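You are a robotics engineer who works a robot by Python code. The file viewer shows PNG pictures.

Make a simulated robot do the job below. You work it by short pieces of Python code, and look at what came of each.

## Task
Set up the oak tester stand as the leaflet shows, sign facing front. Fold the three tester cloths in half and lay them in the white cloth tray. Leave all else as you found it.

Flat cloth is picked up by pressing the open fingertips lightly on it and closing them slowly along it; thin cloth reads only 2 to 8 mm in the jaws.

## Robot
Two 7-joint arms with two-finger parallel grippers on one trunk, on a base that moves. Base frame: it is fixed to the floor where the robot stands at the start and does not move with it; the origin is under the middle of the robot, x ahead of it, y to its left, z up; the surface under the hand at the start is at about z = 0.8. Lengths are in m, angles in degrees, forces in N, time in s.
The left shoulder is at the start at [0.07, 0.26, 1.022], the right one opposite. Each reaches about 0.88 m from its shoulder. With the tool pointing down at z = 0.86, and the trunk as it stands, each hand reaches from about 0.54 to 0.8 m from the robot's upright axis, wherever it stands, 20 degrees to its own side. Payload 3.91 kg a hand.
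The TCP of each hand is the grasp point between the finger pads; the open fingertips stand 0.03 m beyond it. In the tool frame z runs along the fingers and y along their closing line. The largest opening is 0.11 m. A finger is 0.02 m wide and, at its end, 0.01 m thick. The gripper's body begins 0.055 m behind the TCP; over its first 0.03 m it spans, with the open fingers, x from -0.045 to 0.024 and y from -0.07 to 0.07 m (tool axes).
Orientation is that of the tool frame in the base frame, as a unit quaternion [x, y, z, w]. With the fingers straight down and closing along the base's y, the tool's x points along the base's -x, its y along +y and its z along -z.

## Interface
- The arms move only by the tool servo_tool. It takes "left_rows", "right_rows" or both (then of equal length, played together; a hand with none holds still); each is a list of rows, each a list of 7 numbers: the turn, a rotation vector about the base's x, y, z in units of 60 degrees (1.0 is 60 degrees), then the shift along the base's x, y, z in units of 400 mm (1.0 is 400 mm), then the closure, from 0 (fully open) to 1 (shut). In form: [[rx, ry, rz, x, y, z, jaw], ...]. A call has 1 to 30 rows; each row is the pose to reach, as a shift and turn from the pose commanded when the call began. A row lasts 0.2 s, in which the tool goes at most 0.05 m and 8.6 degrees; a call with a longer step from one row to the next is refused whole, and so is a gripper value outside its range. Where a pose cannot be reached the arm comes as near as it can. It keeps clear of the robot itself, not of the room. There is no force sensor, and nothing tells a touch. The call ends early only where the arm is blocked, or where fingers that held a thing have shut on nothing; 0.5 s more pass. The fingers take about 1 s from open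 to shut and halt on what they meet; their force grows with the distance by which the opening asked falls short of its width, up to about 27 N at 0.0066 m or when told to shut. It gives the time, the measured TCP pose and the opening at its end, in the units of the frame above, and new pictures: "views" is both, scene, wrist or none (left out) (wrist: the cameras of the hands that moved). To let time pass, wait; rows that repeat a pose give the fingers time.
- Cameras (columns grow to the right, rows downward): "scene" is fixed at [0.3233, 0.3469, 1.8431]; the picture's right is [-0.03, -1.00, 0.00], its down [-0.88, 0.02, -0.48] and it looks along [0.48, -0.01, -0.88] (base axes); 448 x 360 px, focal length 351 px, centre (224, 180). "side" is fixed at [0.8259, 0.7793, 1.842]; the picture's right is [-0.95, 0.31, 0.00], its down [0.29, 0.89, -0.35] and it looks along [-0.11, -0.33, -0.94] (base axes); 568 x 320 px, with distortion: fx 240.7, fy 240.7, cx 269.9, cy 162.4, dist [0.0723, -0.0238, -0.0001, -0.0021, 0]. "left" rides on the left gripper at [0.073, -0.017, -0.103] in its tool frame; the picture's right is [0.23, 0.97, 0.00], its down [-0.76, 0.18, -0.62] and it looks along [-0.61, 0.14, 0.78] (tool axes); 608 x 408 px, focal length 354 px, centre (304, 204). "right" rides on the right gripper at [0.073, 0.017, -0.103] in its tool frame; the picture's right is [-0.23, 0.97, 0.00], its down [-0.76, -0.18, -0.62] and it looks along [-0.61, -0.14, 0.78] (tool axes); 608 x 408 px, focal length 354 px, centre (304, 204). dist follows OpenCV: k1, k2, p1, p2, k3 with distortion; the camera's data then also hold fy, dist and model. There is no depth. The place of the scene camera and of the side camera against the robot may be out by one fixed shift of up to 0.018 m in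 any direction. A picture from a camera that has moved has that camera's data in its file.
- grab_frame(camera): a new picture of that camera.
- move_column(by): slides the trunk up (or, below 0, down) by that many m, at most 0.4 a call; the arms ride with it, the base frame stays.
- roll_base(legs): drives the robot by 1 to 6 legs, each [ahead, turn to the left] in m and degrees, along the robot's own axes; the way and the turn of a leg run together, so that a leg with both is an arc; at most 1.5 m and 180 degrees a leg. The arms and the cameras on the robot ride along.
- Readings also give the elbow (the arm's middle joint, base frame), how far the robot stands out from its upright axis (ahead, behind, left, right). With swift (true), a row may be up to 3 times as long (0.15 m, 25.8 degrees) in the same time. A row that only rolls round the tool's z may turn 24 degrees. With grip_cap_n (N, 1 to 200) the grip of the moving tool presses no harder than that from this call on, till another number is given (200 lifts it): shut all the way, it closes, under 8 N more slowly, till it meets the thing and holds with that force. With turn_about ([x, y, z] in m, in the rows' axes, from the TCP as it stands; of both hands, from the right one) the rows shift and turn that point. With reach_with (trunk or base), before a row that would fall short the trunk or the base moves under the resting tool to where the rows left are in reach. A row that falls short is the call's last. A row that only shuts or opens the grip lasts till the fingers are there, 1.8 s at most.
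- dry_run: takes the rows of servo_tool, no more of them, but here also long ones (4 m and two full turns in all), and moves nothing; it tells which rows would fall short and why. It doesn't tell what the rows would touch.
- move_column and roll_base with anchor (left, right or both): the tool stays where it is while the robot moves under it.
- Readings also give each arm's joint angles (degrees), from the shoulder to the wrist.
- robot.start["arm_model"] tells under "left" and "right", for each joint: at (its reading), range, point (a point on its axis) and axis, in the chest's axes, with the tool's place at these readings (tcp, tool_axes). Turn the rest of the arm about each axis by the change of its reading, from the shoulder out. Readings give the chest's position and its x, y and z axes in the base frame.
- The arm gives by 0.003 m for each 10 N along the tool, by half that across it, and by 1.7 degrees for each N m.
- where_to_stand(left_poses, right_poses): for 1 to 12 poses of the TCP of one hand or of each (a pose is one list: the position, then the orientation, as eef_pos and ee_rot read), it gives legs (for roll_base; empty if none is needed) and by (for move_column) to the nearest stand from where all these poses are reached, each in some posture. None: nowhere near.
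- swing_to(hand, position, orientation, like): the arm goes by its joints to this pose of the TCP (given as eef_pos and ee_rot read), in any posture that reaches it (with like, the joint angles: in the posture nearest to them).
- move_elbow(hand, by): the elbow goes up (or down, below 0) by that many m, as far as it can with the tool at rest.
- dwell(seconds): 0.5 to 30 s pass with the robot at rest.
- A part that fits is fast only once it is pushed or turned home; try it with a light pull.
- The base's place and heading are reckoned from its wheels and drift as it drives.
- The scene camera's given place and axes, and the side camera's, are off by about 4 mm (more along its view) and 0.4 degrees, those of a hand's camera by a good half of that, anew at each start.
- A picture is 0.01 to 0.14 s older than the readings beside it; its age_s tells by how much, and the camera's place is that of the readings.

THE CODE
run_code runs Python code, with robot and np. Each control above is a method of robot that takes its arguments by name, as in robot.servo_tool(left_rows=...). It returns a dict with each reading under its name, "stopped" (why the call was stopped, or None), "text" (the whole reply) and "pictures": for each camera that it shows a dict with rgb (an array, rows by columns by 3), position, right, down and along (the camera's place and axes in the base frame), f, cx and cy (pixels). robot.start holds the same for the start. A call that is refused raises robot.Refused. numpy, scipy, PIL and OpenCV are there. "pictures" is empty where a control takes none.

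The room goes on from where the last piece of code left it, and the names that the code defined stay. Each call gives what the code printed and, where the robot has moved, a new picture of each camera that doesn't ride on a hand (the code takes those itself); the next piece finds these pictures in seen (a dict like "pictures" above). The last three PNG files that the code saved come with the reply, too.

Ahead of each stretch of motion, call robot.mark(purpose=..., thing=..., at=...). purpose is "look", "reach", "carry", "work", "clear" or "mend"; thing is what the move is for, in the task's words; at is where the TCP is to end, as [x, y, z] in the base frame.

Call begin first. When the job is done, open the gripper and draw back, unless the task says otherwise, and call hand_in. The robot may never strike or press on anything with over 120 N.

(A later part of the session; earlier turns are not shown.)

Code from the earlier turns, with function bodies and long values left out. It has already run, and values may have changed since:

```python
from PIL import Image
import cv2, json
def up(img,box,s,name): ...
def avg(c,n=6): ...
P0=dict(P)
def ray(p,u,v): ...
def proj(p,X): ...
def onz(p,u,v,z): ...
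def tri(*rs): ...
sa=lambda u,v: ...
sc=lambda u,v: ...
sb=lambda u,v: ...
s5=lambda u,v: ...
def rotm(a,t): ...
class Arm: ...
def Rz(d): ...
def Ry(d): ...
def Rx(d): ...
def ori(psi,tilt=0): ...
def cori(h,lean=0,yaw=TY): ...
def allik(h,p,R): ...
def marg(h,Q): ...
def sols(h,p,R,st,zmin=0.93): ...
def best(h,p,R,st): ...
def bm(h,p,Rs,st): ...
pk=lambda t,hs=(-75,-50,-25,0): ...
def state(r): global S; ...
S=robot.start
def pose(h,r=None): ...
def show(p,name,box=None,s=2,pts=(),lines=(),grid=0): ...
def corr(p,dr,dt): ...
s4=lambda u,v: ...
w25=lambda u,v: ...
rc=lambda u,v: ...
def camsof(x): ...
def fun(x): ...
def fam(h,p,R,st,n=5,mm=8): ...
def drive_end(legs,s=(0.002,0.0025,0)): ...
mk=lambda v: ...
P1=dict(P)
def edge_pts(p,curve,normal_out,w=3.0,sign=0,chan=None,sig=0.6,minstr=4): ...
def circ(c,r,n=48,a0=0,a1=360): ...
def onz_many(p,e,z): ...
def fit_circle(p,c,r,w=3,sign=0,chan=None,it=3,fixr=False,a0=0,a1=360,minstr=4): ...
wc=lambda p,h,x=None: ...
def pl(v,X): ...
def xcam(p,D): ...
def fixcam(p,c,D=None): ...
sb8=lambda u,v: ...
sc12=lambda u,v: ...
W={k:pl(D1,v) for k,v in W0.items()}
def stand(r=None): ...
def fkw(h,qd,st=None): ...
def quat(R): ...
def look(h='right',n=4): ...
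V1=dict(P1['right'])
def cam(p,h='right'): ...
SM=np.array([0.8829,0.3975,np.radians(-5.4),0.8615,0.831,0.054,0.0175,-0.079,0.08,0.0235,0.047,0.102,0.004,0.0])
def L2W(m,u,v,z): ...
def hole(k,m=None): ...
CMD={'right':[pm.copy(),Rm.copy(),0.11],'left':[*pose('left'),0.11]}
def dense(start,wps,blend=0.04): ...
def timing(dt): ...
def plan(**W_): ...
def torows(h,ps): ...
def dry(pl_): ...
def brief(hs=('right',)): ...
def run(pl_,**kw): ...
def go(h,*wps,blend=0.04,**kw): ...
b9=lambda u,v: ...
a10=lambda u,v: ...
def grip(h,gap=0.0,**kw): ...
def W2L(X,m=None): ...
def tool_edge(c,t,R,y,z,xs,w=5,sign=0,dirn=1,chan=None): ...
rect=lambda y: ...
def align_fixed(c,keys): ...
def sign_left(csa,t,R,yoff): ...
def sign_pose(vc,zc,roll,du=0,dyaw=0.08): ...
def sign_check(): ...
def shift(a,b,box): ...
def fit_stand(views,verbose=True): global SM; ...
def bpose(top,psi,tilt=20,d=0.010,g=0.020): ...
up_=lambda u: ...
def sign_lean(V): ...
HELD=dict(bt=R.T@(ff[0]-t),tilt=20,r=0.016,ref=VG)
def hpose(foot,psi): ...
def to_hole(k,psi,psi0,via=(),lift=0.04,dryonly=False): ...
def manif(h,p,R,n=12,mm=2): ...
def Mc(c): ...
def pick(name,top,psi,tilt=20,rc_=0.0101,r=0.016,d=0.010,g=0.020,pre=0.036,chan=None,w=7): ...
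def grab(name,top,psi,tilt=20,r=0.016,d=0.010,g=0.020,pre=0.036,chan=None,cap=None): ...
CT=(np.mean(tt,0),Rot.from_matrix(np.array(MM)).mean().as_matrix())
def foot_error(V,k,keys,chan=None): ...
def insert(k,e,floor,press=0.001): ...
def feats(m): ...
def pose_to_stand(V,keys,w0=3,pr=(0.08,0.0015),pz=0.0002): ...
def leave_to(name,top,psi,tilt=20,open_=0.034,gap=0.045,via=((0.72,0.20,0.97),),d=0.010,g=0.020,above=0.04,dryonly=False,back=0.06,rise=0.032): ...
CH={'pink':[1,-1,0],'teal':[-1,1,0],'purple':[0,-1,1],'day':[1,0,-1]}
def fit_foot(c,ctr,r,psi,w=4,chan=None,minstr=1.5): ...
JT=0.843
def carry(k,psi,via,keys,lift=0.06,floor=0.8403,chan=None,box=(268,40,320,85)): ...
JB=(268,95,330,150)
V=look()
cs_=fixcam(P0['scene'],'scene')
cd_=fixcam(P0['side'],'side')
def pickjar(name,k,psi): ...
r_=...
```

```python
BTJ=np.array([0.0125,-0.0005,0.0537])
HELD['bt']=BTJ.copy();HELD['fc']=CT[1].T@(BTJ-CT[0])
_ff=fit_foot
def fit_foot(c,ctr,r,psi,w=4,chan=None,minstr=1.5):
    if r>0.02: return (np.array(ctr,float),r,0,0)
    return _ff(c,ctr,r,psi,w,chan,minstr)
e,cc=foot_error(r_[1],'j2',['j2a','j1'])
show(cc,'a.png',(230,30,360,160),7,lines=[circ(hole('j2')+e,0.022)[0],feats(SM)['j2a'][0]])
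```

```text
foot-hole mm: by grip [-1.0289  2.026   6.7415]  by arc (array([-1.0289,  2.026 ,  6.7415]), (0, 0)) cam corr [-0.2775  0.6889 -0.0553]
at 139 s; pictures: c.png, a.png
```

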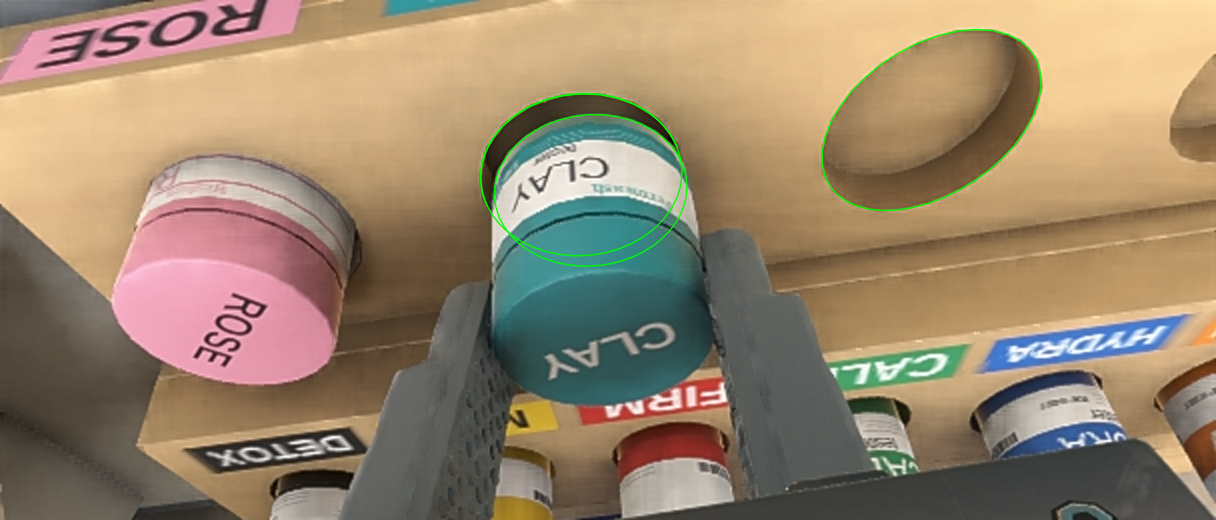

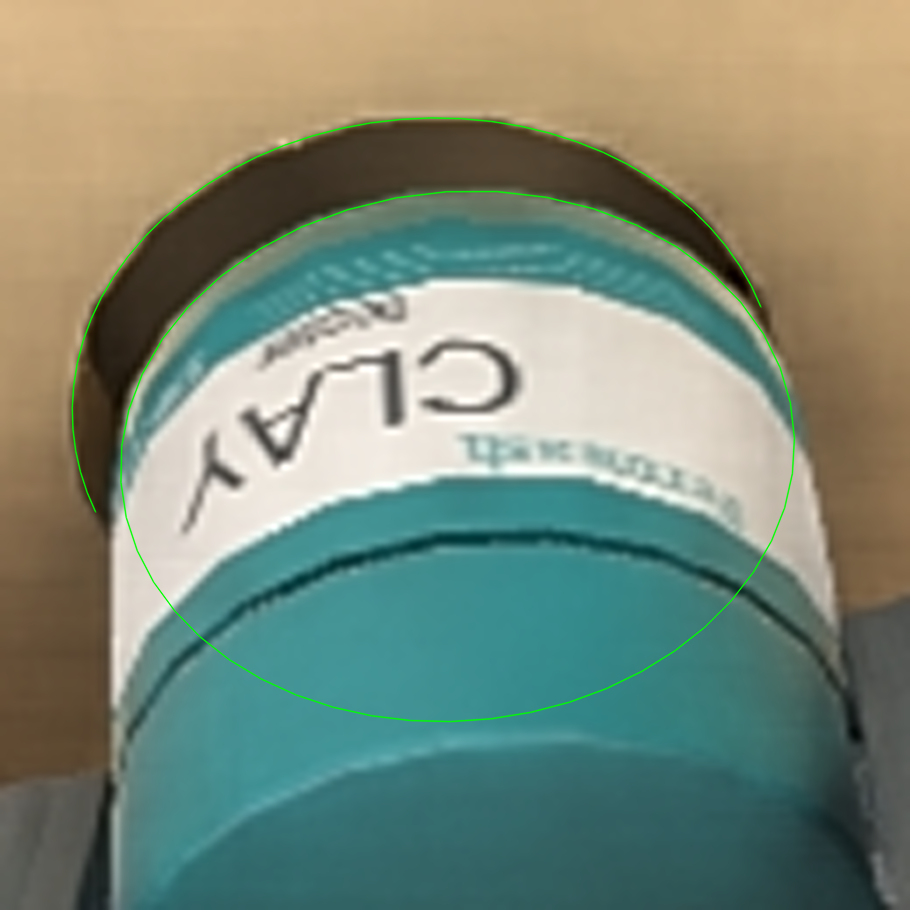

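```python
insert('j2',e,0.8168)
psiN=-25
if leave_to('purple NIGHT jar',W['purple'],psiN,20,open_=0.058,gap=0.068,via=((0.67,0.15,0.925,-5),),d=0.008,g=0.022,above=0.04,back=0.06,rise=0.036):
    V=look();c=cam(V);f=fit_circle(c,W['purple'],0.022,w=8,minstr=2);print(f)
    show(c,'a.png',(0,0,608,330),2,lines=[circ(f[0],f[1])[0],circ(np.r_[f[0][:2],0.8008],0.022)[0]])
```

```text
t=140.7 right p=[0.7913 0.3641 0.8715] err=[-0.0128 -0.2843  0.6701] mm, [-0.11 -0.04 -0.02] deg gap=0.0422 q=[32.2, 55.9, -66.3, 101.0, -49.2, -48.2, 132.2] el=[0.639, 0.135, 1.206] chest=[0.2349, 0.5714, 1.3982] stopped=None
18 every row is in reach
t=141.4 right p=[0.7914 0.3642 0.8713] err=[ 0.0872 -0.1843 -0.5299] mm, [-0.11 -0.04 -0.02] deg gap=0.0581 q=[32.1, 55.9, -66.3, 101.0, -49.2, -48.3, 132.2] el=[0.639, 0.135, 1.205] chest=[0.2351, 0.5715, 1.3982] stopped=None
t=145.5 right p=[ 0.6819 -0.1858  0.8953] err=[-0.2805  0.02   -0.3732] mm, [0.08 0.06 0.04] deg gap=0.0661 q=[-6.4, 82.1, -84.1, 49.5, 14.7, 17.3, 143.1] el=[0.536, 0.013, 1.316] chest=[0.2352, 0.5716, 1.3981] stopped=None
(array([ 0.6933, -0.187 ,  0.843 ]), np.float64(0.021948603979162856), 57, 0.1528856020105961)
at 146 s; pictures: scene, side, a.png
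```

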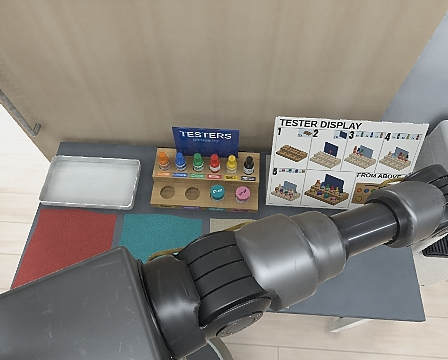

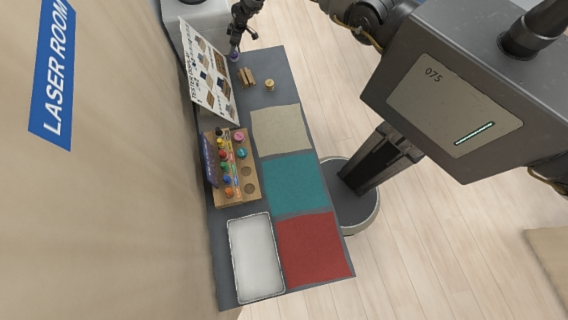

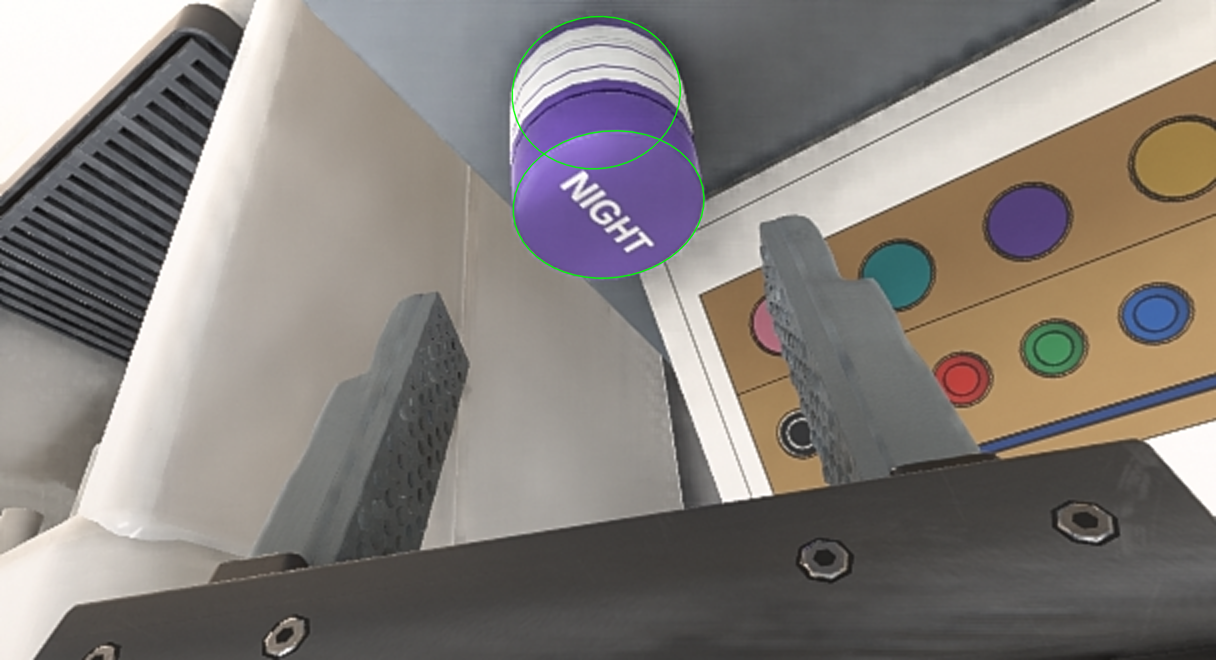

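```python
def fit_foot(c,ctr,r,psi,w=4,chan=None,minstr=1.5):
    if r>0.02:
        f_=fit_circle(c,np.array(ctr)+[0,0,0.0422],0.022,w=4,fixr=True,minstr=2)
        return (f_[0]-[0,0,0.0422],)+f_[1:]
    return _ff(c,ctr,r,psi,w,chan,minstr)
grab('purple NIGHT jar',f[0],psiN,20,r=0.022,d=0.008,g=0.022,pre=0.058)
r_=carry('j1',5,[((0.675,-0.08,0.868),-15),((0.69,0.22,0.868),3)],['j1a','j0'],lift=0.055,floor=0.8168,box=JB)
```

```text
t=146.6 right p=[ 0.6868 -0.1839  0.8554] err=[ 0.3658 -0.1012 -0.2732] mm, [0.21 0.14 0.05] deg gap=0.0581 q=[-4.2, 73.8, -82.7, 37.5, 12.0, 21.7, 141.0] el=[0.53, 0.028, 1.263] chest=[0.2352, 0.571, 1.3981] stopped=None
t=147.7 right p=[ 0.6867 -0.184   0.8556] err=[ 0.2658 -0.2012 -0.0732] mm, [0.19 0.03 0.06] deg gap=0.0429 q=[-4.3, 73.7, -82.6, 37.2, 12.0, 21.9, 141.0] el=[0.529, 0.028, 1.262] chest=[0.235, 0.5713, 1.3981] stopped=None
foot (array([ 0.694 , -0.1871,  0.8008]), 0.022, 52, 0.20378756267097792) [ 0.7377 -0.1163]
bt [ 0.0123 -0.0009  0.0539]
21 every row is in reach
t=152.3 right p=[0.7989 0.4461 0.8916] err=[-0.2086  0.5837  0.2206] mm, [0.14 0.06 0.15] deg gap=0.0429 q=[38.7, 46.3, -65.8, 100.0, -62.3, -51.4, 138.6] el=[0.669, 0.195, 1.186] chest=[0.2351, 0.572, 1.3982] stopped=None
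slip px [-0.3135 -0.346 ]
foot-hole mm: by grip [0.5774 1.2661 7.3403]  by arc (array([0.8687, 1.033 , 7.3403]), (54, 0.31685942095732034)) cam corr [-0.3807  0.01   -0.0417]
at 152 s; pictures: scene, side, b.png, c.png
```

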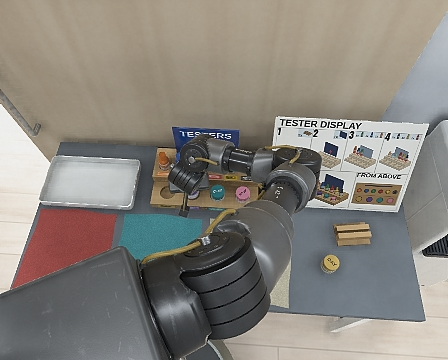

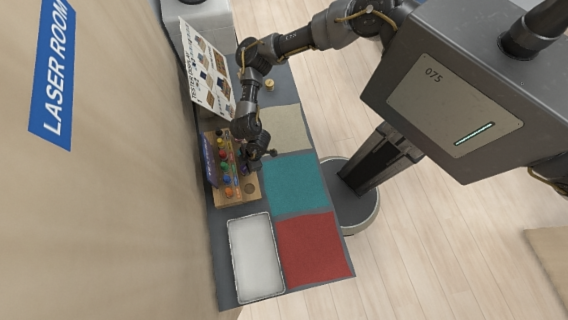

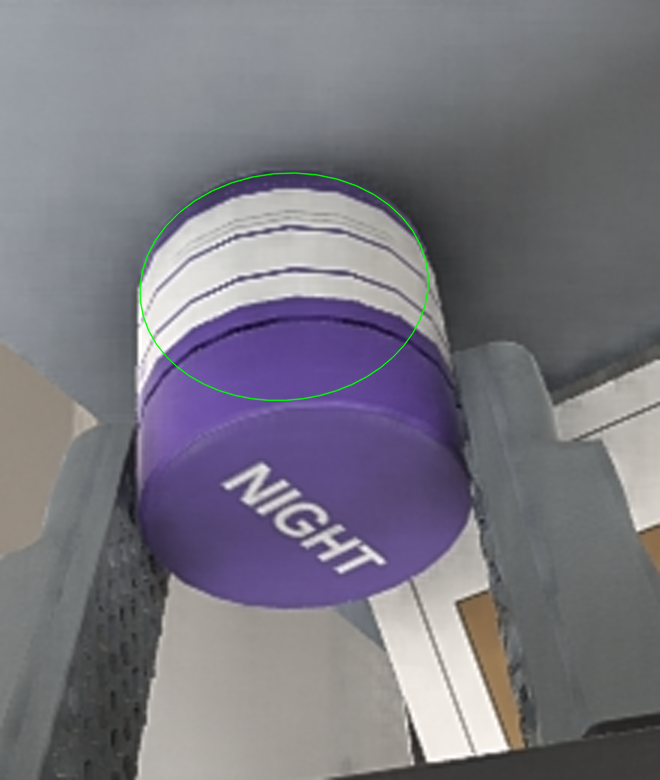

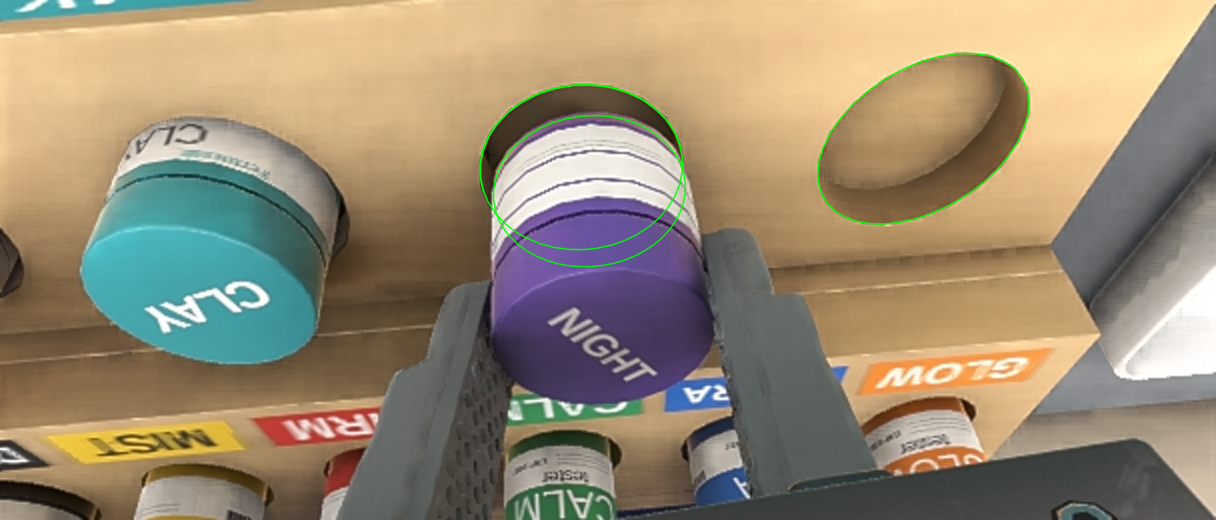

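```python
e=r_[0].copy();e[:2]=[0.0002,0.0014]
insert('j1',e,0.8168)
if leave_to('yellow DAY jar',W['day'],-8,20,open_=0.058,gap=0.07,via=((0.66,0.26,0.92,0),),d=0.008,g=0.022,above=0.04,back=0.06,rise=0.036):
    V=look();c=cam(V);f=fit_circle(c,W['day'],0.022,w=8,minstr=2);print(f)
    show(c,'a.png',(150,0,450,260),2.5,lines=[circ(f[0],f[1])[0],circ(np.r_[f[0][:2],0.8008],0.022)[0]])
    assert abs(f[1]-0.0221)<0.0006 and np.linalg.norm(f[0]-W['day'])<0.006
    grab('yellow DAY jar',f[0],-8,20,r=0.022,d=0.008,g=0.022,pre=0.058)
    r_=carry('j0',10,[((0.68,0.28,0.868),6)],['j0a'],lift=0.055,floor=0.8168,box=JB)
```

```text
t=153.8 right p=[0.7993 0.4443 0.8716] err=[0.3914 0.1837 1.259 ] mm, [ 0.16 -0.05  0.03] deg gap=0.0429 q=[36.9, 45.9, -66.7, 97.1, -56.0, -51.3, 133.1] el=[0.662, 0.194, 1.179] chest=[0.2351, 0.5715, 1.3983] stopped=None
15 every row is in reach
t=154.6 right p=[0.799  0.4445 0.8714] err=[0.0914 0.3837 0.059 ] mm, [ 0.14 -0.05  0.14] deg gap=0.0578 q=[36.9, 45.9, -66.7, 97.1, -56.1, -51.3, 133.1] el=[0.662, 0.195, 1.178] chest=[0.2351, 0.5716, 1.3982] stopped=None
t=158.1 right p=[0.5638 0.0442 0.8955] err=[ 0.2512  0.1528 -0.1732] mm, [0.25 0.13 0.01] deg gap=0.0695 q=[-17.6, 90.5, -83.9, 107.6, 31.5, -24.5, 110.2] el=[0.54, 0.006, 1.371] chest=[0.2353, 0.5716, 1.3977] stopped=None
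(array([0.5714, 0.0418, 0.843 ]), np.float64(0.022019533832601964), 58, 0.12132649169150321)
t=159.3 right p=[0.564  0.0426 0.8555] err=[ 0.0344 -0.2586 -0.1732] mm, [0.23 0.13 0.12] deg gap=0.0597 q=[-16.5, 84.7, -82.6, 100.6, 28.7, -23.5, 110.8] el=[0.529, 0.007, 1.334] chest=[0.2352, 0.5714, 1.3977] stopped=None
t=160.4 right p=[0.5639 0.0424 0.8554] err=[-0.0656 -0.4586 -0.2732] mm, [0.23 0.13 0.12] deg gap=0.0429 q=[-16.5, 84.7, -82.6, 100.6, 28.7, -23.5, 110.8] el=[0.529, 0.007, 1.334] chest=[0.2351, 0.5714, 1.3977] stopped=None
foot (array([0.5719, 0.0412, 0.8008]), 0.022, 54, 0.3226138432247429) [ 0.4855 -0.5759]
bt [ 0.0119 -0.001   0.054 ]
18 every row is in reach
t=164.5 right p=[0.8058 0.5253 0.8913] err=[-0.1057  0.7592  0.0038] mm, [ 0.13 -0.22 -0.08] deg gap=0.0429 q=[48.7, 36.6, -76.8, 93.6, -63.1, -49.8, 142.2] el=[0.704, 0.266, 1.191] chest=[0.2352, 0.572, 1.398] stopped=None
slip px [-0.3425 -0.3415]
foot-hole mm: by grip [1.275  1.7314 7.0861]  by arc (array([0.686 , 2.0305, 7.0861]), (58, 0.29650230642911185)) cam corr [ 0.261   0.3769 -0.0318]
at 165 s; pictures: scene, side, a.png, b.png, c.png
```

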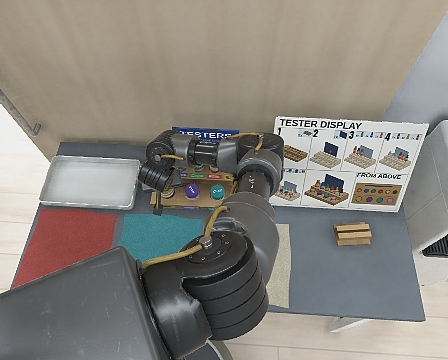

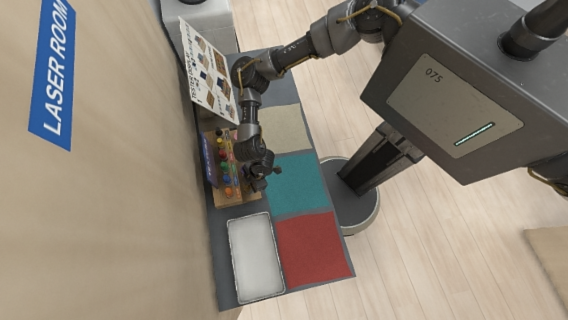

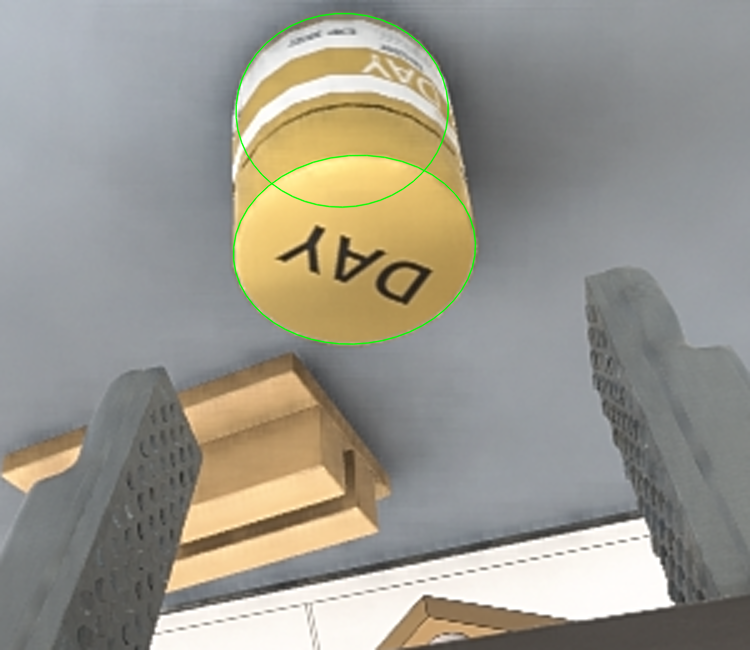

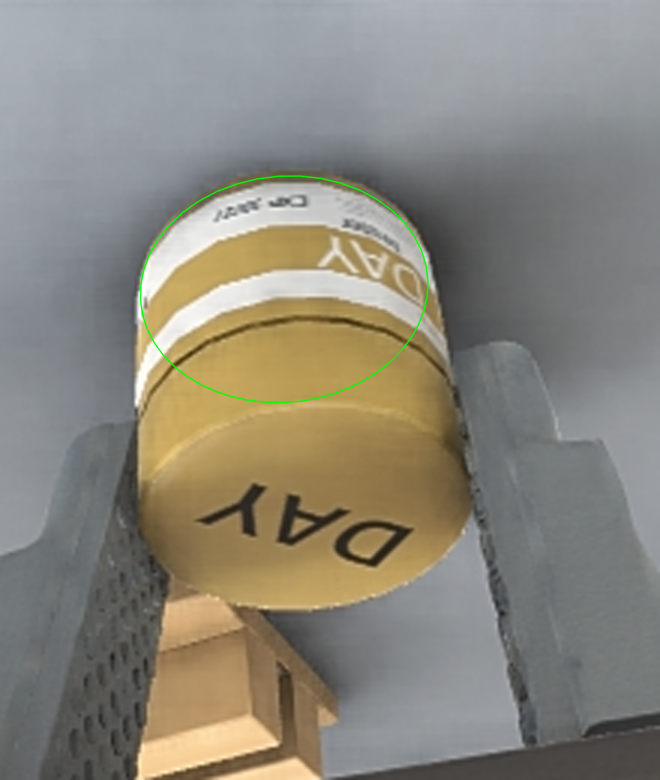

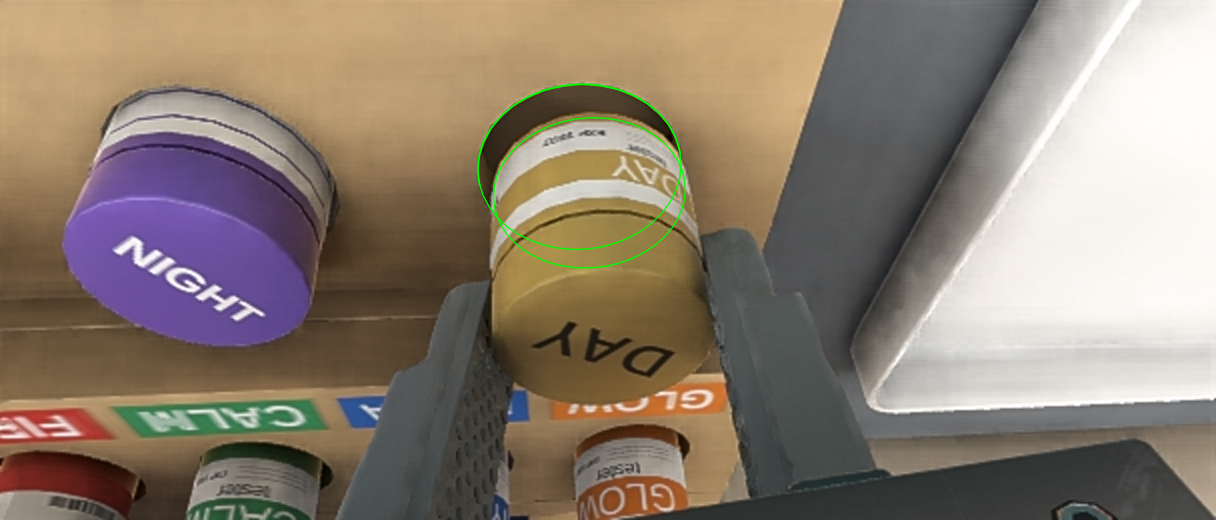

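```python
e=r_[0].copy();e[:2]=[0.0005,0.002]
insert('j0',e,0.8168)
# top view of the table in the stand's axes, from earlier pictures
def topview(c,z,box=(0.42,1.08,0.05,1.0),res=0.001):
    xs=np.arange(box[1],box[0],-res);ys=np.arange(box[3],box[2],-res);X,Y=np.meshgrid(xs,ys,indexing='ij')
    Pw=np.stack([X.ravel(),Y.ravel(),np.full(X.size,z)],1);u=proj(c,Pw)-0.5
    u[((Pw-c['position'])@c['along'])<0.02]=-10
    return cv2.remap(c['rgb'],u[:,0].reshape(X.shape).astype(np.float32),u[:,1].reshape(X.shape).astype(np.float32),cv2.INTER_CUBIC)
cs_=fixcam(P0['scene'],'scene');cd_=fixcam(P0['side'],'side');c1=cam(V1);c1l=cam(P1['left'],'left')
Image.fromarray(topview(cd_,0.802,res=0.0008)).save('a.png')
show(c1,'b.png',(205,0,420,150),6)
show(cs_,'c.png',(30,145,150,215),10)
```

```text
t=166.0 right p=[0.805  0.5227 0.8715] err=[-0.4057  0.1592  0.988 ] mm, [ 0.13 -0.22 -0.08] deg gap=0.0429 q=[47.0, 36.5, -77.8, 91.0, -57.4, -49.7, 137.5] el=[0.698, 0.265, 1.183] chest=[0.2348, 0.5715, 1.3981] stopped=None
at 166 s; pictures: scene, side, a.png, b.png, c.png
```

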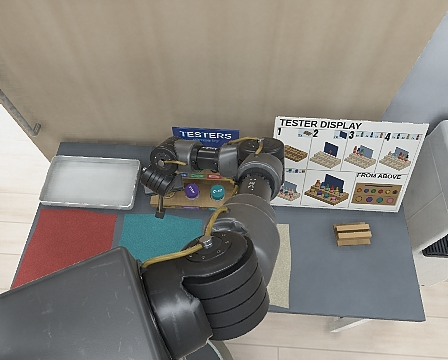

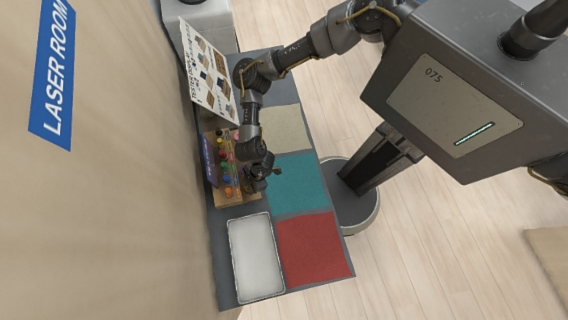

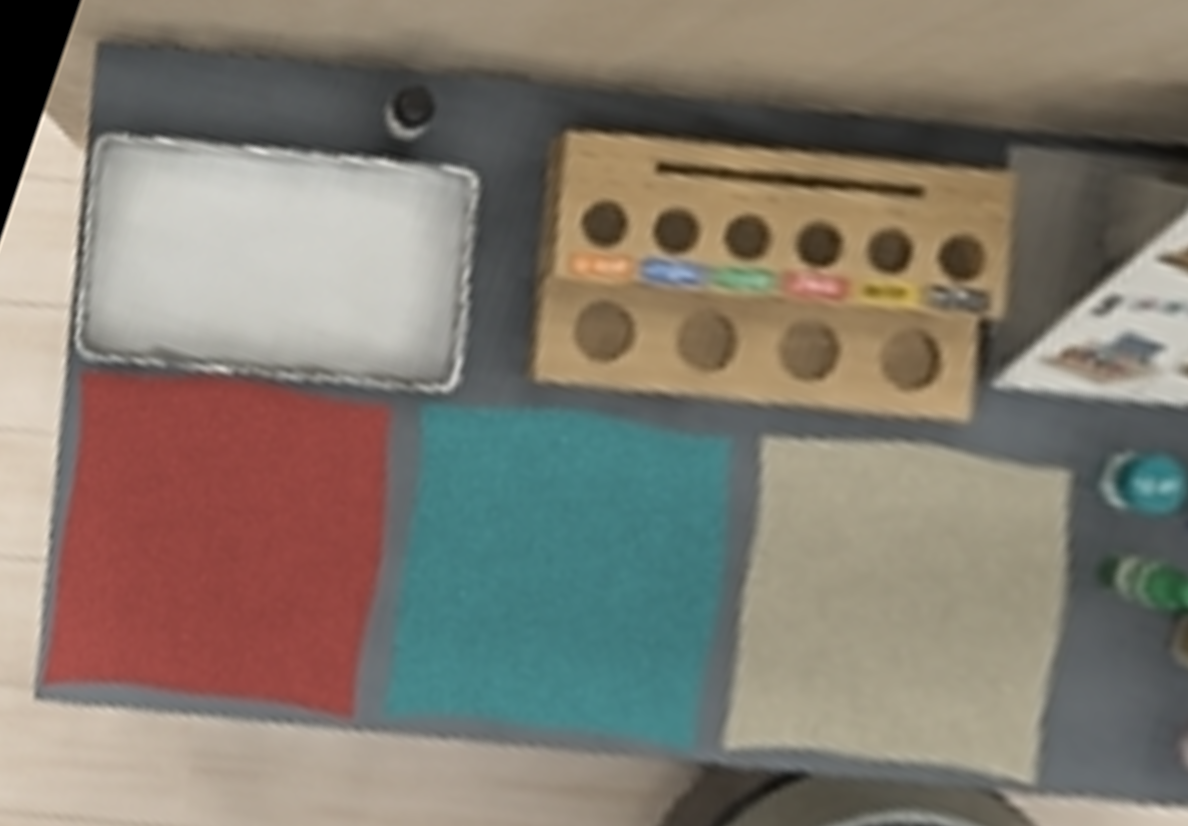

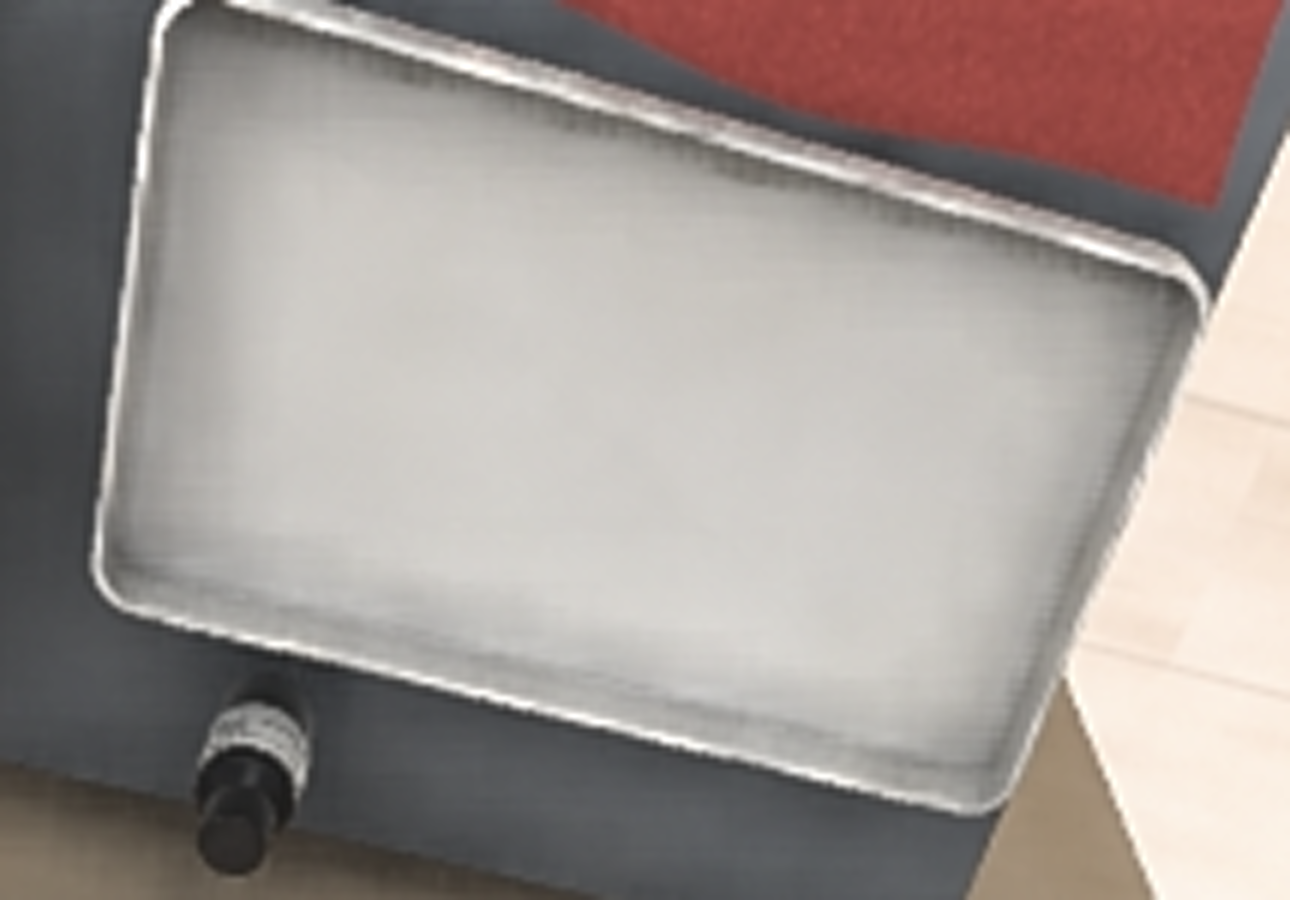

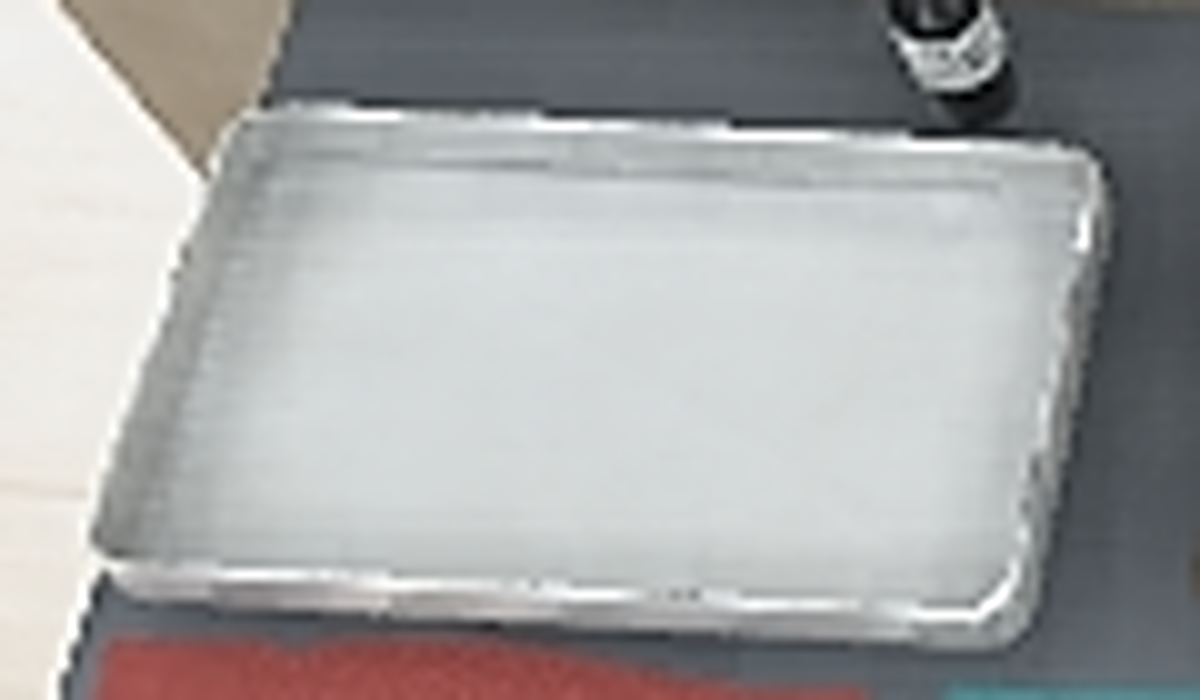

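```python
b6=lambda u,v:(205+u/6,v/6); c10=lambda u,v:(30+u/10,145+v/10)
TYd=np.degrees(SM[2]);eu=Rz(TYd)[:,0];evv=Rz(TYd)[:,1]
def UV(X): X=np.atleast_2d(X);return np.stack([X@eu,X@evv,X[:,2]],1).squeeze()
def XY(u,v,z): return u*eu+v*evv+np.array([0,0,z])
for z in (0.82,0.825,0.83,0.835):
    print(z,'far',UV(onz(c1,*b6(550,712),z))[0].round(4),UV(onz(cs_,*c10(650,122),z))[0].round(4),UV(onz(cd_,*sc(280,880),z))[0].round(4),
      'near',UV(onz(c1,*b6(700,135),z))[0].round(4),UV(onz(cs_,*c10(560,592),z))[0].round(4),UV(onz(cd_,*sc(552,820),z))[0].round(4),
      'right',UV(onz(c1,*b6(128,300),z))[1].round(4),UV(onz(cs_,*c10(1055,380),z))[1].round(4),'left',UV(onz(c1,*b6(1100,575),z))[1].round(4),UV(onz(cs_,*c10(160,350),z))[1].round(4))
print('table back',UV(onz(c1,180,122,0.8008)),'left',UV(onz(c1,361,162,0.8008)))
print('handle',tri(ray(c1,787/2,352/2),ray(cs_,33,133)),tri(ray(c1,770/2,382/2),ray(cs_,38,125)))
# cloth outlines from the side picture, in table axes
from scipy import ndimage as ndi
def rect(c,z,u0=0.38,u1=0.98,v0=0.12,v1=1.06,res=0.001):
    us=np.arange(u1,u0,-res);vs=np.arange(v1,v0,-res);U,Vv=np.meshgrid(us,vs,indexing='ij')
    Pw=U[...,None]*eu+Vv[...,None]*evv+[0,0,z];Pw=Pw.reshape(-1,3);u=proj(c,Pw)-0.5;u[((Pw-c['position'])@c['along'])<0.02]=-10
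    return cv2.remap(c['rgb'],u[:,0].reshape(U.shape).astype(np.float32),u[:,1].reshape(U.shape).astype(np.float32),cv2.INTER_CUBIC),us,vs
def masks(im):
    f=im.astype(float);r,g,b=f[...,0],f[...,1],f[...,2]
    return {'red':(r-g)>35,'teal':(g-r)>38,'beige':((r-b)>8)&(np.abs(r-g)<14)}
CL={}
for cn,c in (('side',cd_),('scene',cs_)):
    im,us,vs=rect(c,0.802)
    for k,m in masks(im).items():
        seed={'red':(0.57,0.88),'teal':(0.57,0.6),'beige':(0.57,0.3)}[k]
        if cn=='scene' and k=='teal': continue
        m=ndi.binary_opening(m,iterations=3);lab,_=ndi.label(m);m=lab==lab[np.argmin(abs(us-seed[0])),np.argmin(abs(vs-seed[1]))];m=ndi.binary_fill_holes(m)
        row=m[np.argmin(abs(us-0.57))];vl,vr=vs[row].max(),vs[row].min();vc_=(vl+vr)/2
        o=[]
        for dv in (-0.11,-0.085,-0.04,0,0.04,0.085,0.11):
            col=m[:,np.argmin(abs(vs-vc_-dv))];o.append(((us[col].max()+us[col].min())/2,us[col].max()-us[col].min()))
        print(cn,k,'v',round(vr,4),round(vl,4),round(vc_,4),'mid u',np.array(o)[:,0],'len',np.array(o)[:,1])
        if cn=='side': CL[k]=(vc_,np.array(o)[:,0])
```

```text
0.82 far 0.8819 0.8891 0.8864 near 0.7073 0.7128 0.7082 right 0.7048 0.7083 left 1.0059 1.0064
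0.825 far 0.8796 0.8861 0.8857 near 0.7063 0.7107 0.7083 right 0.7055 0.7067 left 1.0042 1.0033
0.83 far 0.8773 0.8831 0.885 near 0.7054 0.7085 0.7085 right 0.7061 0.7051 left 1.0025 1.0002
0.835 far 0.8751 0.88 0.8842 near 0.7045 0.7063 0.7086 right 0.7068 0.7035 left 1.0009 0.9972
table back [0.9571 0.6286 0.8008] left [0.9533 1.0135 0.8008]
handle (array([0.9978, 0.9566, 0.9153]), [0.0039, 0.0039]) (array([1.0489, 0.9618, 0.8917]), [0.003, 0.003])
side red v 0.75 1.004 0.877 mid u [0.565  0.567  0.5715 0.5735 0.5735 0.5725 0.5715] len [0.25  0.248 0.249 0.253 0.251 0.247 0.249]
side teal v 0.479 0.729 0.604 mid u [0.564  0.5655 0.57   0.5725 0.5725 0.5715 0.57  ] len [0.246 0.243 0.246 0.251 0.247 0.243 0.246]
side beige v 0.202 0.46 0.331 mid u [0.5355 0.541  0.551  0.552  0.5425 0.5385 0.538 ] len [0.309 0.298 0.29  0.296 0.311 0.315 0.314]
scene red v 0.75 1.004 0.877 mid u [0.5655 0.5665 0.572  0.5745 0.575  0.5735 0.572 ] len [0.251 0.247 0.248 0.253 0.25  0.247 0.248]
Traceback (most recent call last):
  File "code67", line 31, in <module>
    col=m[:,np.argmin(abs(vs-vc_-dv))];o.append(((us[col].max()+us[col].min())/2,us[col].max()-us[col].min()))
                                                  ~~~~~~~~~~~^^
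ValueError: zero-size array to reduction operation maximum which has no identity
at 166 s; pictures: none, as the robot has not moved
```

```python
HW=0.085
def cpose(h,u,v,z,lean=0,yaw=None):
    """pose for fingertips at (u,v,z)"""
    R=cori(h,lean,TYd if yaw is None else yaw);return XY(u,v,z)-0.03*R[:,2],R
def bestf(h,p,R,st):
    Q,E=sols(h,p,R,st);ok=(Q[:,2]<0)&(Q[:,0]>-10) if len(Q) else []
    if len(Q)==0 or not ok.any(): return -1,None
    m=marg(h,Q[ok]);return round(m.max()),Q[ok][m.argmax()].round()
def keyposes(vc,tray=True):
    K=[]
    for h,sg_ in (('right',-1),('left',1)):
        K+=[(h,*cpose(h,0.57,vc+sg_*HW,0.802)),(h,*cpose(h,0.58,vc+sg_*HW,0.95,10))]
    return K
KT=[]
for h,sg_ in (('right',-1),('left',1)): KT+=[(h,*cpose(h,0.72,0.854+sg_*HW,0.96,20)),(h,*cpose(h,0.86,0.854+sg_*HW,0.94,30)),(h,*cpose(h,0.755,0.854+sg_*HW,0.82,40))]
cur=stand()
for d,t_ in ((0,0),(0,-8),(0.03,-8),(0.06,-8),(0.06,-14),(0.09,-10),(0.06,0)):
  for tz in (1.397,1.33):
    e_=drive_end([[d,t_]],cur[:3]);st=(*e_,tz)
    print(d,t_,tz,'red',[bestf(*k,st)[0] for k in keyposes(0.877)],'teal',[bestf(*k,st)[0] for k in keyposes(0.604)],'tray',[bestf(*k,st)[0] for k in KT],'beige',[[bestf(*k,(e_[0],e_[1],hd,tz))[0] for k in keyposes(0.33)] for hd in (-30,-40)])
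```

```text
0 0 1.397 red [19, 13, 29, 26] teal [29, -1, 9, 10] tray [20, 31, 32, 32, 10, 33] beige [[29, 25, 20, 14], [23, 27, 28, 19]]
0 0 1.33 red [20, 13, 27, 26] teal [21, -1, 8, 9] tray [18, 23, 32, 31, 16, 38] beige [[26, 26, 20, 13], [24, 26, 23, 22]]
0 -8 1.397 red [12, 8, 31, 29] teal [27, -1, 16, 15] tray [15, 21, 22, 33, 30, 45] beige [[29, 25, 20, 14], [23, 27, 28, 19]]
0 -8 1.33 red [11, 9, 26, 23] teal [24, -1, 15, 13] tray [15, 20, 26, 31, 33, 50] beige [[26, 26, 20, 13], [24, 26, 23, 22]]
0.03 -8 1.397 red [13, 8, 30, 23] teal [26, -1, 15, 13] tray [14, 24, 24, 33, 35, 47] beige [[29, 26, 17, 10], [27, 27, 26, 16]]
0.03 -8 1.33 red [12, 8, 26, 25] teal [16, -1, 14, 11] tray [14, 21, 28, 28, 37, 52] beige [[28, 25, 17, 10], [26, 28, 25, 15]]
0.06 -8 1.397 red [14, 7, 29, 26] teal [26, -1, 16, 8] tray [14, 25, 27, 30, 38, 50] beige [[30, 24, 15, 7], [28, 27, 22, 13]]
0.06 -8 1.33 red [12, 5, 27, 19] teal [19, -1, 13, 9] tray [14, 18, 27, 27, 38, 53] beige [[28, 22, 14, 7], [27, 26, 22, 12]]
0.06 -14 1.397 red [9, 2, 32, 20] teal [25, -1, 19, 14] tray [11, 18, 20, 29, 42, 57] beige [[31, 27, 16, 8], [29, 29, 23, 14]]
0.06 -14 1.33 red [9, 1, 25, -1] teal [22, -1, 16, 9] tray [9, 16, 23, 25, 38, 48] beige [[26, 17, 14, 8], [26, 24, 22, 13]]
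0.09 -10 1.397 red [13, 2, 31, 19] teal [26, -1, 19, 7] tray [11, 24, 26, 28, 41, 54] beige [[29, 22, 13, 5], [29, 27, 20, 10]]
0.09 -10 1.33 red [10, 2, 23, -1] teal [9, -1, 12, 3] tray [11, 16, 23, 23, 37, 46] beige [[28, 15, 11, 3], [26, 23, 19, 9]]
0.06 0 1.397 red [20, 11, 29, 25] teal [27, -1, 11, 5] tray [16, 25, 33, 33, 25, 39] beige [[29, 24, 15, 9], [29, 26, 23, 13]]
0.06 0 1.33 red [19, 11, 26, 21] teal [16, -1, 10, 3] tray [20, 19, 21, 29, 27, 44] beige [[26, 25, 14, 8], [26, 26, 21, 13]]
at 166 s; pictures: none, as the robot has not moved
```

```python
for nme,k in (('pre',cpose('left',0.571,0.962,0.87)),('pick',cpose('left',0.571,0.962,0.802)),('up',cpose('left',0.58,0.96,0.95,10)),('tray',cpose('left',0.855,0.939,0.94,35)),('end',cpose('left',0.755,0.939,0.82,40))):
    print(nme);manif('left',*k,8,6)
pL,RL=cpose('left',0.571,0.962,0.87)
Q,E=sols('left',pL,RL,stand());q0=np.array(S['left_joint angles'])
qL=Q[np.argmin(np.abs(Q-[85,35,-110,100,-55,-10,60]).sum(1))];print(qL)
for s_ in np.linspace(0,1,9):
    x,R,pts=fkw('left',q0+(qL-q0)*s_);print('  ',x.round(2),R[:,2].round(2),pts[3].round(2))
```

```text
pre
     [  28.    0.  -41.   73.   76. -109. -156.] 6 [0.39 0.9  1.08]
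     [  23.   -0.  -32.   79.   51. -105. -138.] 10 [0.37 0.89 1.06]
     [  20.   -2.  -22.   83.   25. -104. -120.] 11 [0.35 0.87 1.05]
     [  18.   -5.  -12.   84.   -3. -103. -102.] 12 [0.35 0.86 1.05]
     [  19.   -8.   -2.   83.  -30. -104.  -84.] 11 [0.36 0.85 1.05]
     [  22.  -11.    8.   78.  -56. -106.  -66.] 9 [0.38 0.84 1.06]
     [ 65.  17. -94.  74. -72. -20.  27.] 12 [0.48 1.04 1.24]
     [  84.    8. -136.   81.  -43.    1.   48.] 11 [0.53 1.01 1.34]
pick
     [  24.  -13.  -13.   60.   65.  -83. -165.] 7 [0.4  0.82 1.08]
     [  20.   -7.  -18.   69.   37.  -89. -135.] 16 [0.36 0.84 1.06]
     [  18.   -4.  -13.   72.    2.  -91. -105.] 19 [0.35 0.86 1.05]
     [ 20.  -3.  -8.  69. -34. -90. -75.] 20 [0.36 0.88 1.05]
     [ 27.   1. -11.  61. -63. -84. -45.] 21 [0.38 0.91 1.07]
     [ 38.   9. -38.  55. -76. -61. -15.] 8 [0.42 0.97 1.11]
     [ 58.  14. -92.  60. -65. -22.  15.] 19 [0.47 1.01 1.2 ]
     [  76.    4. -141.   69.  -37.    3.   45.] 6 [0.53 0.98 1.28]
up
     [  18.   -2.  -18.  100.   16. -109. -114.] 6 [0.34 0.87 1.05]
     [  17.   -4.  -15.  101.   10. -109. -111.] 6 [0.34 0.86 1.05]
     [  17.   -7.   -9.  101.   -2. -109. -105.] 6 [0.35 0.85 1.05]
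     [  17.   -8.   -6.  101.   -8. -109. -102.] 6 [0.35 0.84 1.05]
     [ 72.  24. -93.  95. -72. -24.  39.] 12 [0.47 1.09 1.29]
     [  78.   23. -103.   96.  -66.  -20.   42.] 18 [0.48 1.09 1.31]
     [  87.   20. -120.   98.  -53.  -14.   48.] 27 [0.5  1.07 1.36]
     [  95.   14. -135.   99.  -40.  -10.   54.] 12 [0.52 1.05 1.41]
tray
     [  47.  -16.   -6.   38.   -1.  -52. -102.] 7 [0.5  0.84 1.17]
     [ 48. -12. -17.  37. -13. -50. -84.] 11 [0.51 0.87 1.17]
     [ 52.  -8. -31.  33. -24. -44. -63.] 15 [0.51 0.89 1.19]
     [ 58.  -6. -49.  29. -32. -34. -42.] 17 [0.53 0.91 1.22]
     [ 64.  -6. -71.  26. -36. -21. -21.] 17 [0.54 0.91 1.24]
     [ 69.  -6. -95.  27. -35.  -9.   0.] 17 [0.55 0.9  1.26]
     [  74.   -7. -117.   31.  -30.    0.   21.] 16 [0.56 0.9  1.28]
     [  78.  -10. -139.   35.  -20.    7.   42.] 8 [0.56 0.9  1.3 ]
end
     [  25.  -16.    4.   53.   -3.  -42. -117.] 7 [0.41 0.81 1.08]
     [ 26.  -8. -12.  53.  -9. -40. -96.] 15 [0.4  0.85 1.08]
     [ 29.  -1. -29.  52. -13. -37. -75.] 22 [0.4  0.9  1.08]
     [ 35.   5. -47.  52. -16. -33. -54.] 28 [0.41 0.93 1.1 ]
     [ 43.   9. -70.  52. -17. -28. -30.] 32 [0.44 0.97 1.13]
     [ 52.  10. -92.  52. -15. -23.  -9.] 33 [0.46 0.98 1.16]
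     [  60.    7. -115.   52.  -11.  -20.   12.] 30 [0.49 0.98 1.2 ]
     [  68.    1. -140.   53.   -5.  -17.   36.] 7 [0.52 0.96 1.23]
[  77.3609   13.3382 -120.0193   78.3839  -55.4743   -5.8228   39.    ]
   [0.51 1.16 1.44] [-0.  0. -1.] [0.27 1.08 1.68]
   [0.4  1.28 1.39] [ 0.14 -0.04 -0.99] [0.16 1.13 1.63]
   [0.32 1.32 1.28] [ 0.22 -0.13 -0.97] [0.09 1.17 1.54]
   [0.3  1.3  1.13] [ 0.26 -0.28 -0.93] [0.07 1.19 1.43]
   [0.35 1.22 1.  ] [ 0.23 -0.43 -0.88] [0.11 1.2  1.33]
   [0.43 1.12 0.92] [ 0.12 -0.52 -0.85] [0.2  1.19 1.26]
   [0.52 1.01 0.88] [-0.01 -0.49 -0.87] [0.31 1.16 1.23]
   [0.58 0.94 0.88] [-0.08 -0.31 -0.95] [0.42 1.11 1.25]
   [0.66 0.91 0.9 ] [ 0.  0. -1.] [0.51 1.03 1.3 ]
at 166 s; pictures: none, as the robot has not moved
```

```python
pc,Rc,_=CMD['right']
pR,RR=cpose('right',0.566,0.877-HW,0.915);pL,RL=cpose('left',0.571,0.877+HW,0.915)
CMD['right'][2]=0.058
p_=plan(right=[(pc+[0,0,0.036]-0.012*eu,Rc,0.058,0.025),(pc+[0,0,0.06]-0.07*eu+0.05*evv,ori(25,14),0.056),(pR,RR,0.05)],blend=0.04)
CMD['right'][2]=0
d=dry(p_)['text'];print(len(p_['right']),d);assert 'every row' in d
Q,E=sols('left',pL,RL,stand());qL=Q[np.argmin(np.abs(Q-[82,18,-120,88,-58,-5,42]).sum(1))];print(qL)
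print(min(fkw('left',q0+(qL-q0)*s_)[0][2] for s_ in np.linspace(0,1,20)))
robot.mark(purpose='clear',thing='yellow DAY jar',at=(pc+[0,0,0.036]-0.012*eu).tolist())
run({'right':[(pc+[0,0,0.001],Rc,0.058)]})
robot.mark(purpose='reach',thing='red cloth',at=cpose('right',0.566,0.877-HW,0.802)[0].tolist())
run(p_)
robot.mark(purpose='reach',thing='red cloth',at=cpose('left',0.571,0.877+HW,0.802)[0].tolist())
state(robot.swing_to(hand='left',position=pL.tolist(),orientation=quat(RL),like=qL.tolist()));CMD['left']=[pL,RL,0.11];brief(('left','right'))
VR,VL=look('right'),look('left')
show(VR,'a.png');show(VL,'b.png')
ims=[rect(cam(V_,h),0.8025,0.4,0.75,0.7,1.05,0.0005)[0] for V_,h in ((VL,'left'),(VR,'right'))]
Image.fromarray(np.hstack(ims)).save('c.png')
```

```text
14 every row is in reach
[  81.2795   15.6469 -116.3379   84.768   -60.7206   -5.8576   42.    ]
0.9206585007766355
t=166.7 right p=[0.805  0.5228 0.8712] err=[-0.4057  0.2592 -0.312 ] mm, [ 0.12 -0.11 -0.08] deg gap=0.0578 q=[46.9, 36.5, -77.8, 91.0, -57.5, -49.7, 137.5] el=[0.698, 0.265, 1.183] chest=[0.2352, 0.5716, 1.398] stopped=None
t=170.0 right p=[0.635  0.738  0.9445] err=[-0.0355  0.1993 -0.5   ] mm, [-0.09 -0.24 -0.1 ] deg gap=0.0517 q=[74.3, -1.7, -107.5, 85.8, -72.1, -14.6, 115.5] el=[0.717, 0.534, 1.287] chest=[0.2351, 0.5717, 1.3983] stopped=None
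t=175.3 left p=[0.6554 0.9078 0.9445] err=[ 0.0728  1.1406 -0.5   ] mm, [-0.25 -0.07 -0.1 ] deg gap=0.1098 q=[80.0, 16.4, -113.6, 84.5, -62.6, -7.1, 40.6] el=[0.505, 1.051, 1.321] chest=[0.2351, 0.5719, 1.3974] stopped=None
t=175.3 right p=[0.6348 0.7382 0.9449] err=[-0.2355  0.3993 -0.1   ] mm, [-0.09 -0.24 -0.1 ] deg gap=0.0517 q=[74.4, -1.7, -107.4, 86.0, -72.3, -14.6, 115.7] el=[0.717, 0.534, 1.287] chest=[0.2351, 0.5719, 1.3974] stopped=None
at 175 s; pictures: scene, side, a.png, b.png, c.png
```

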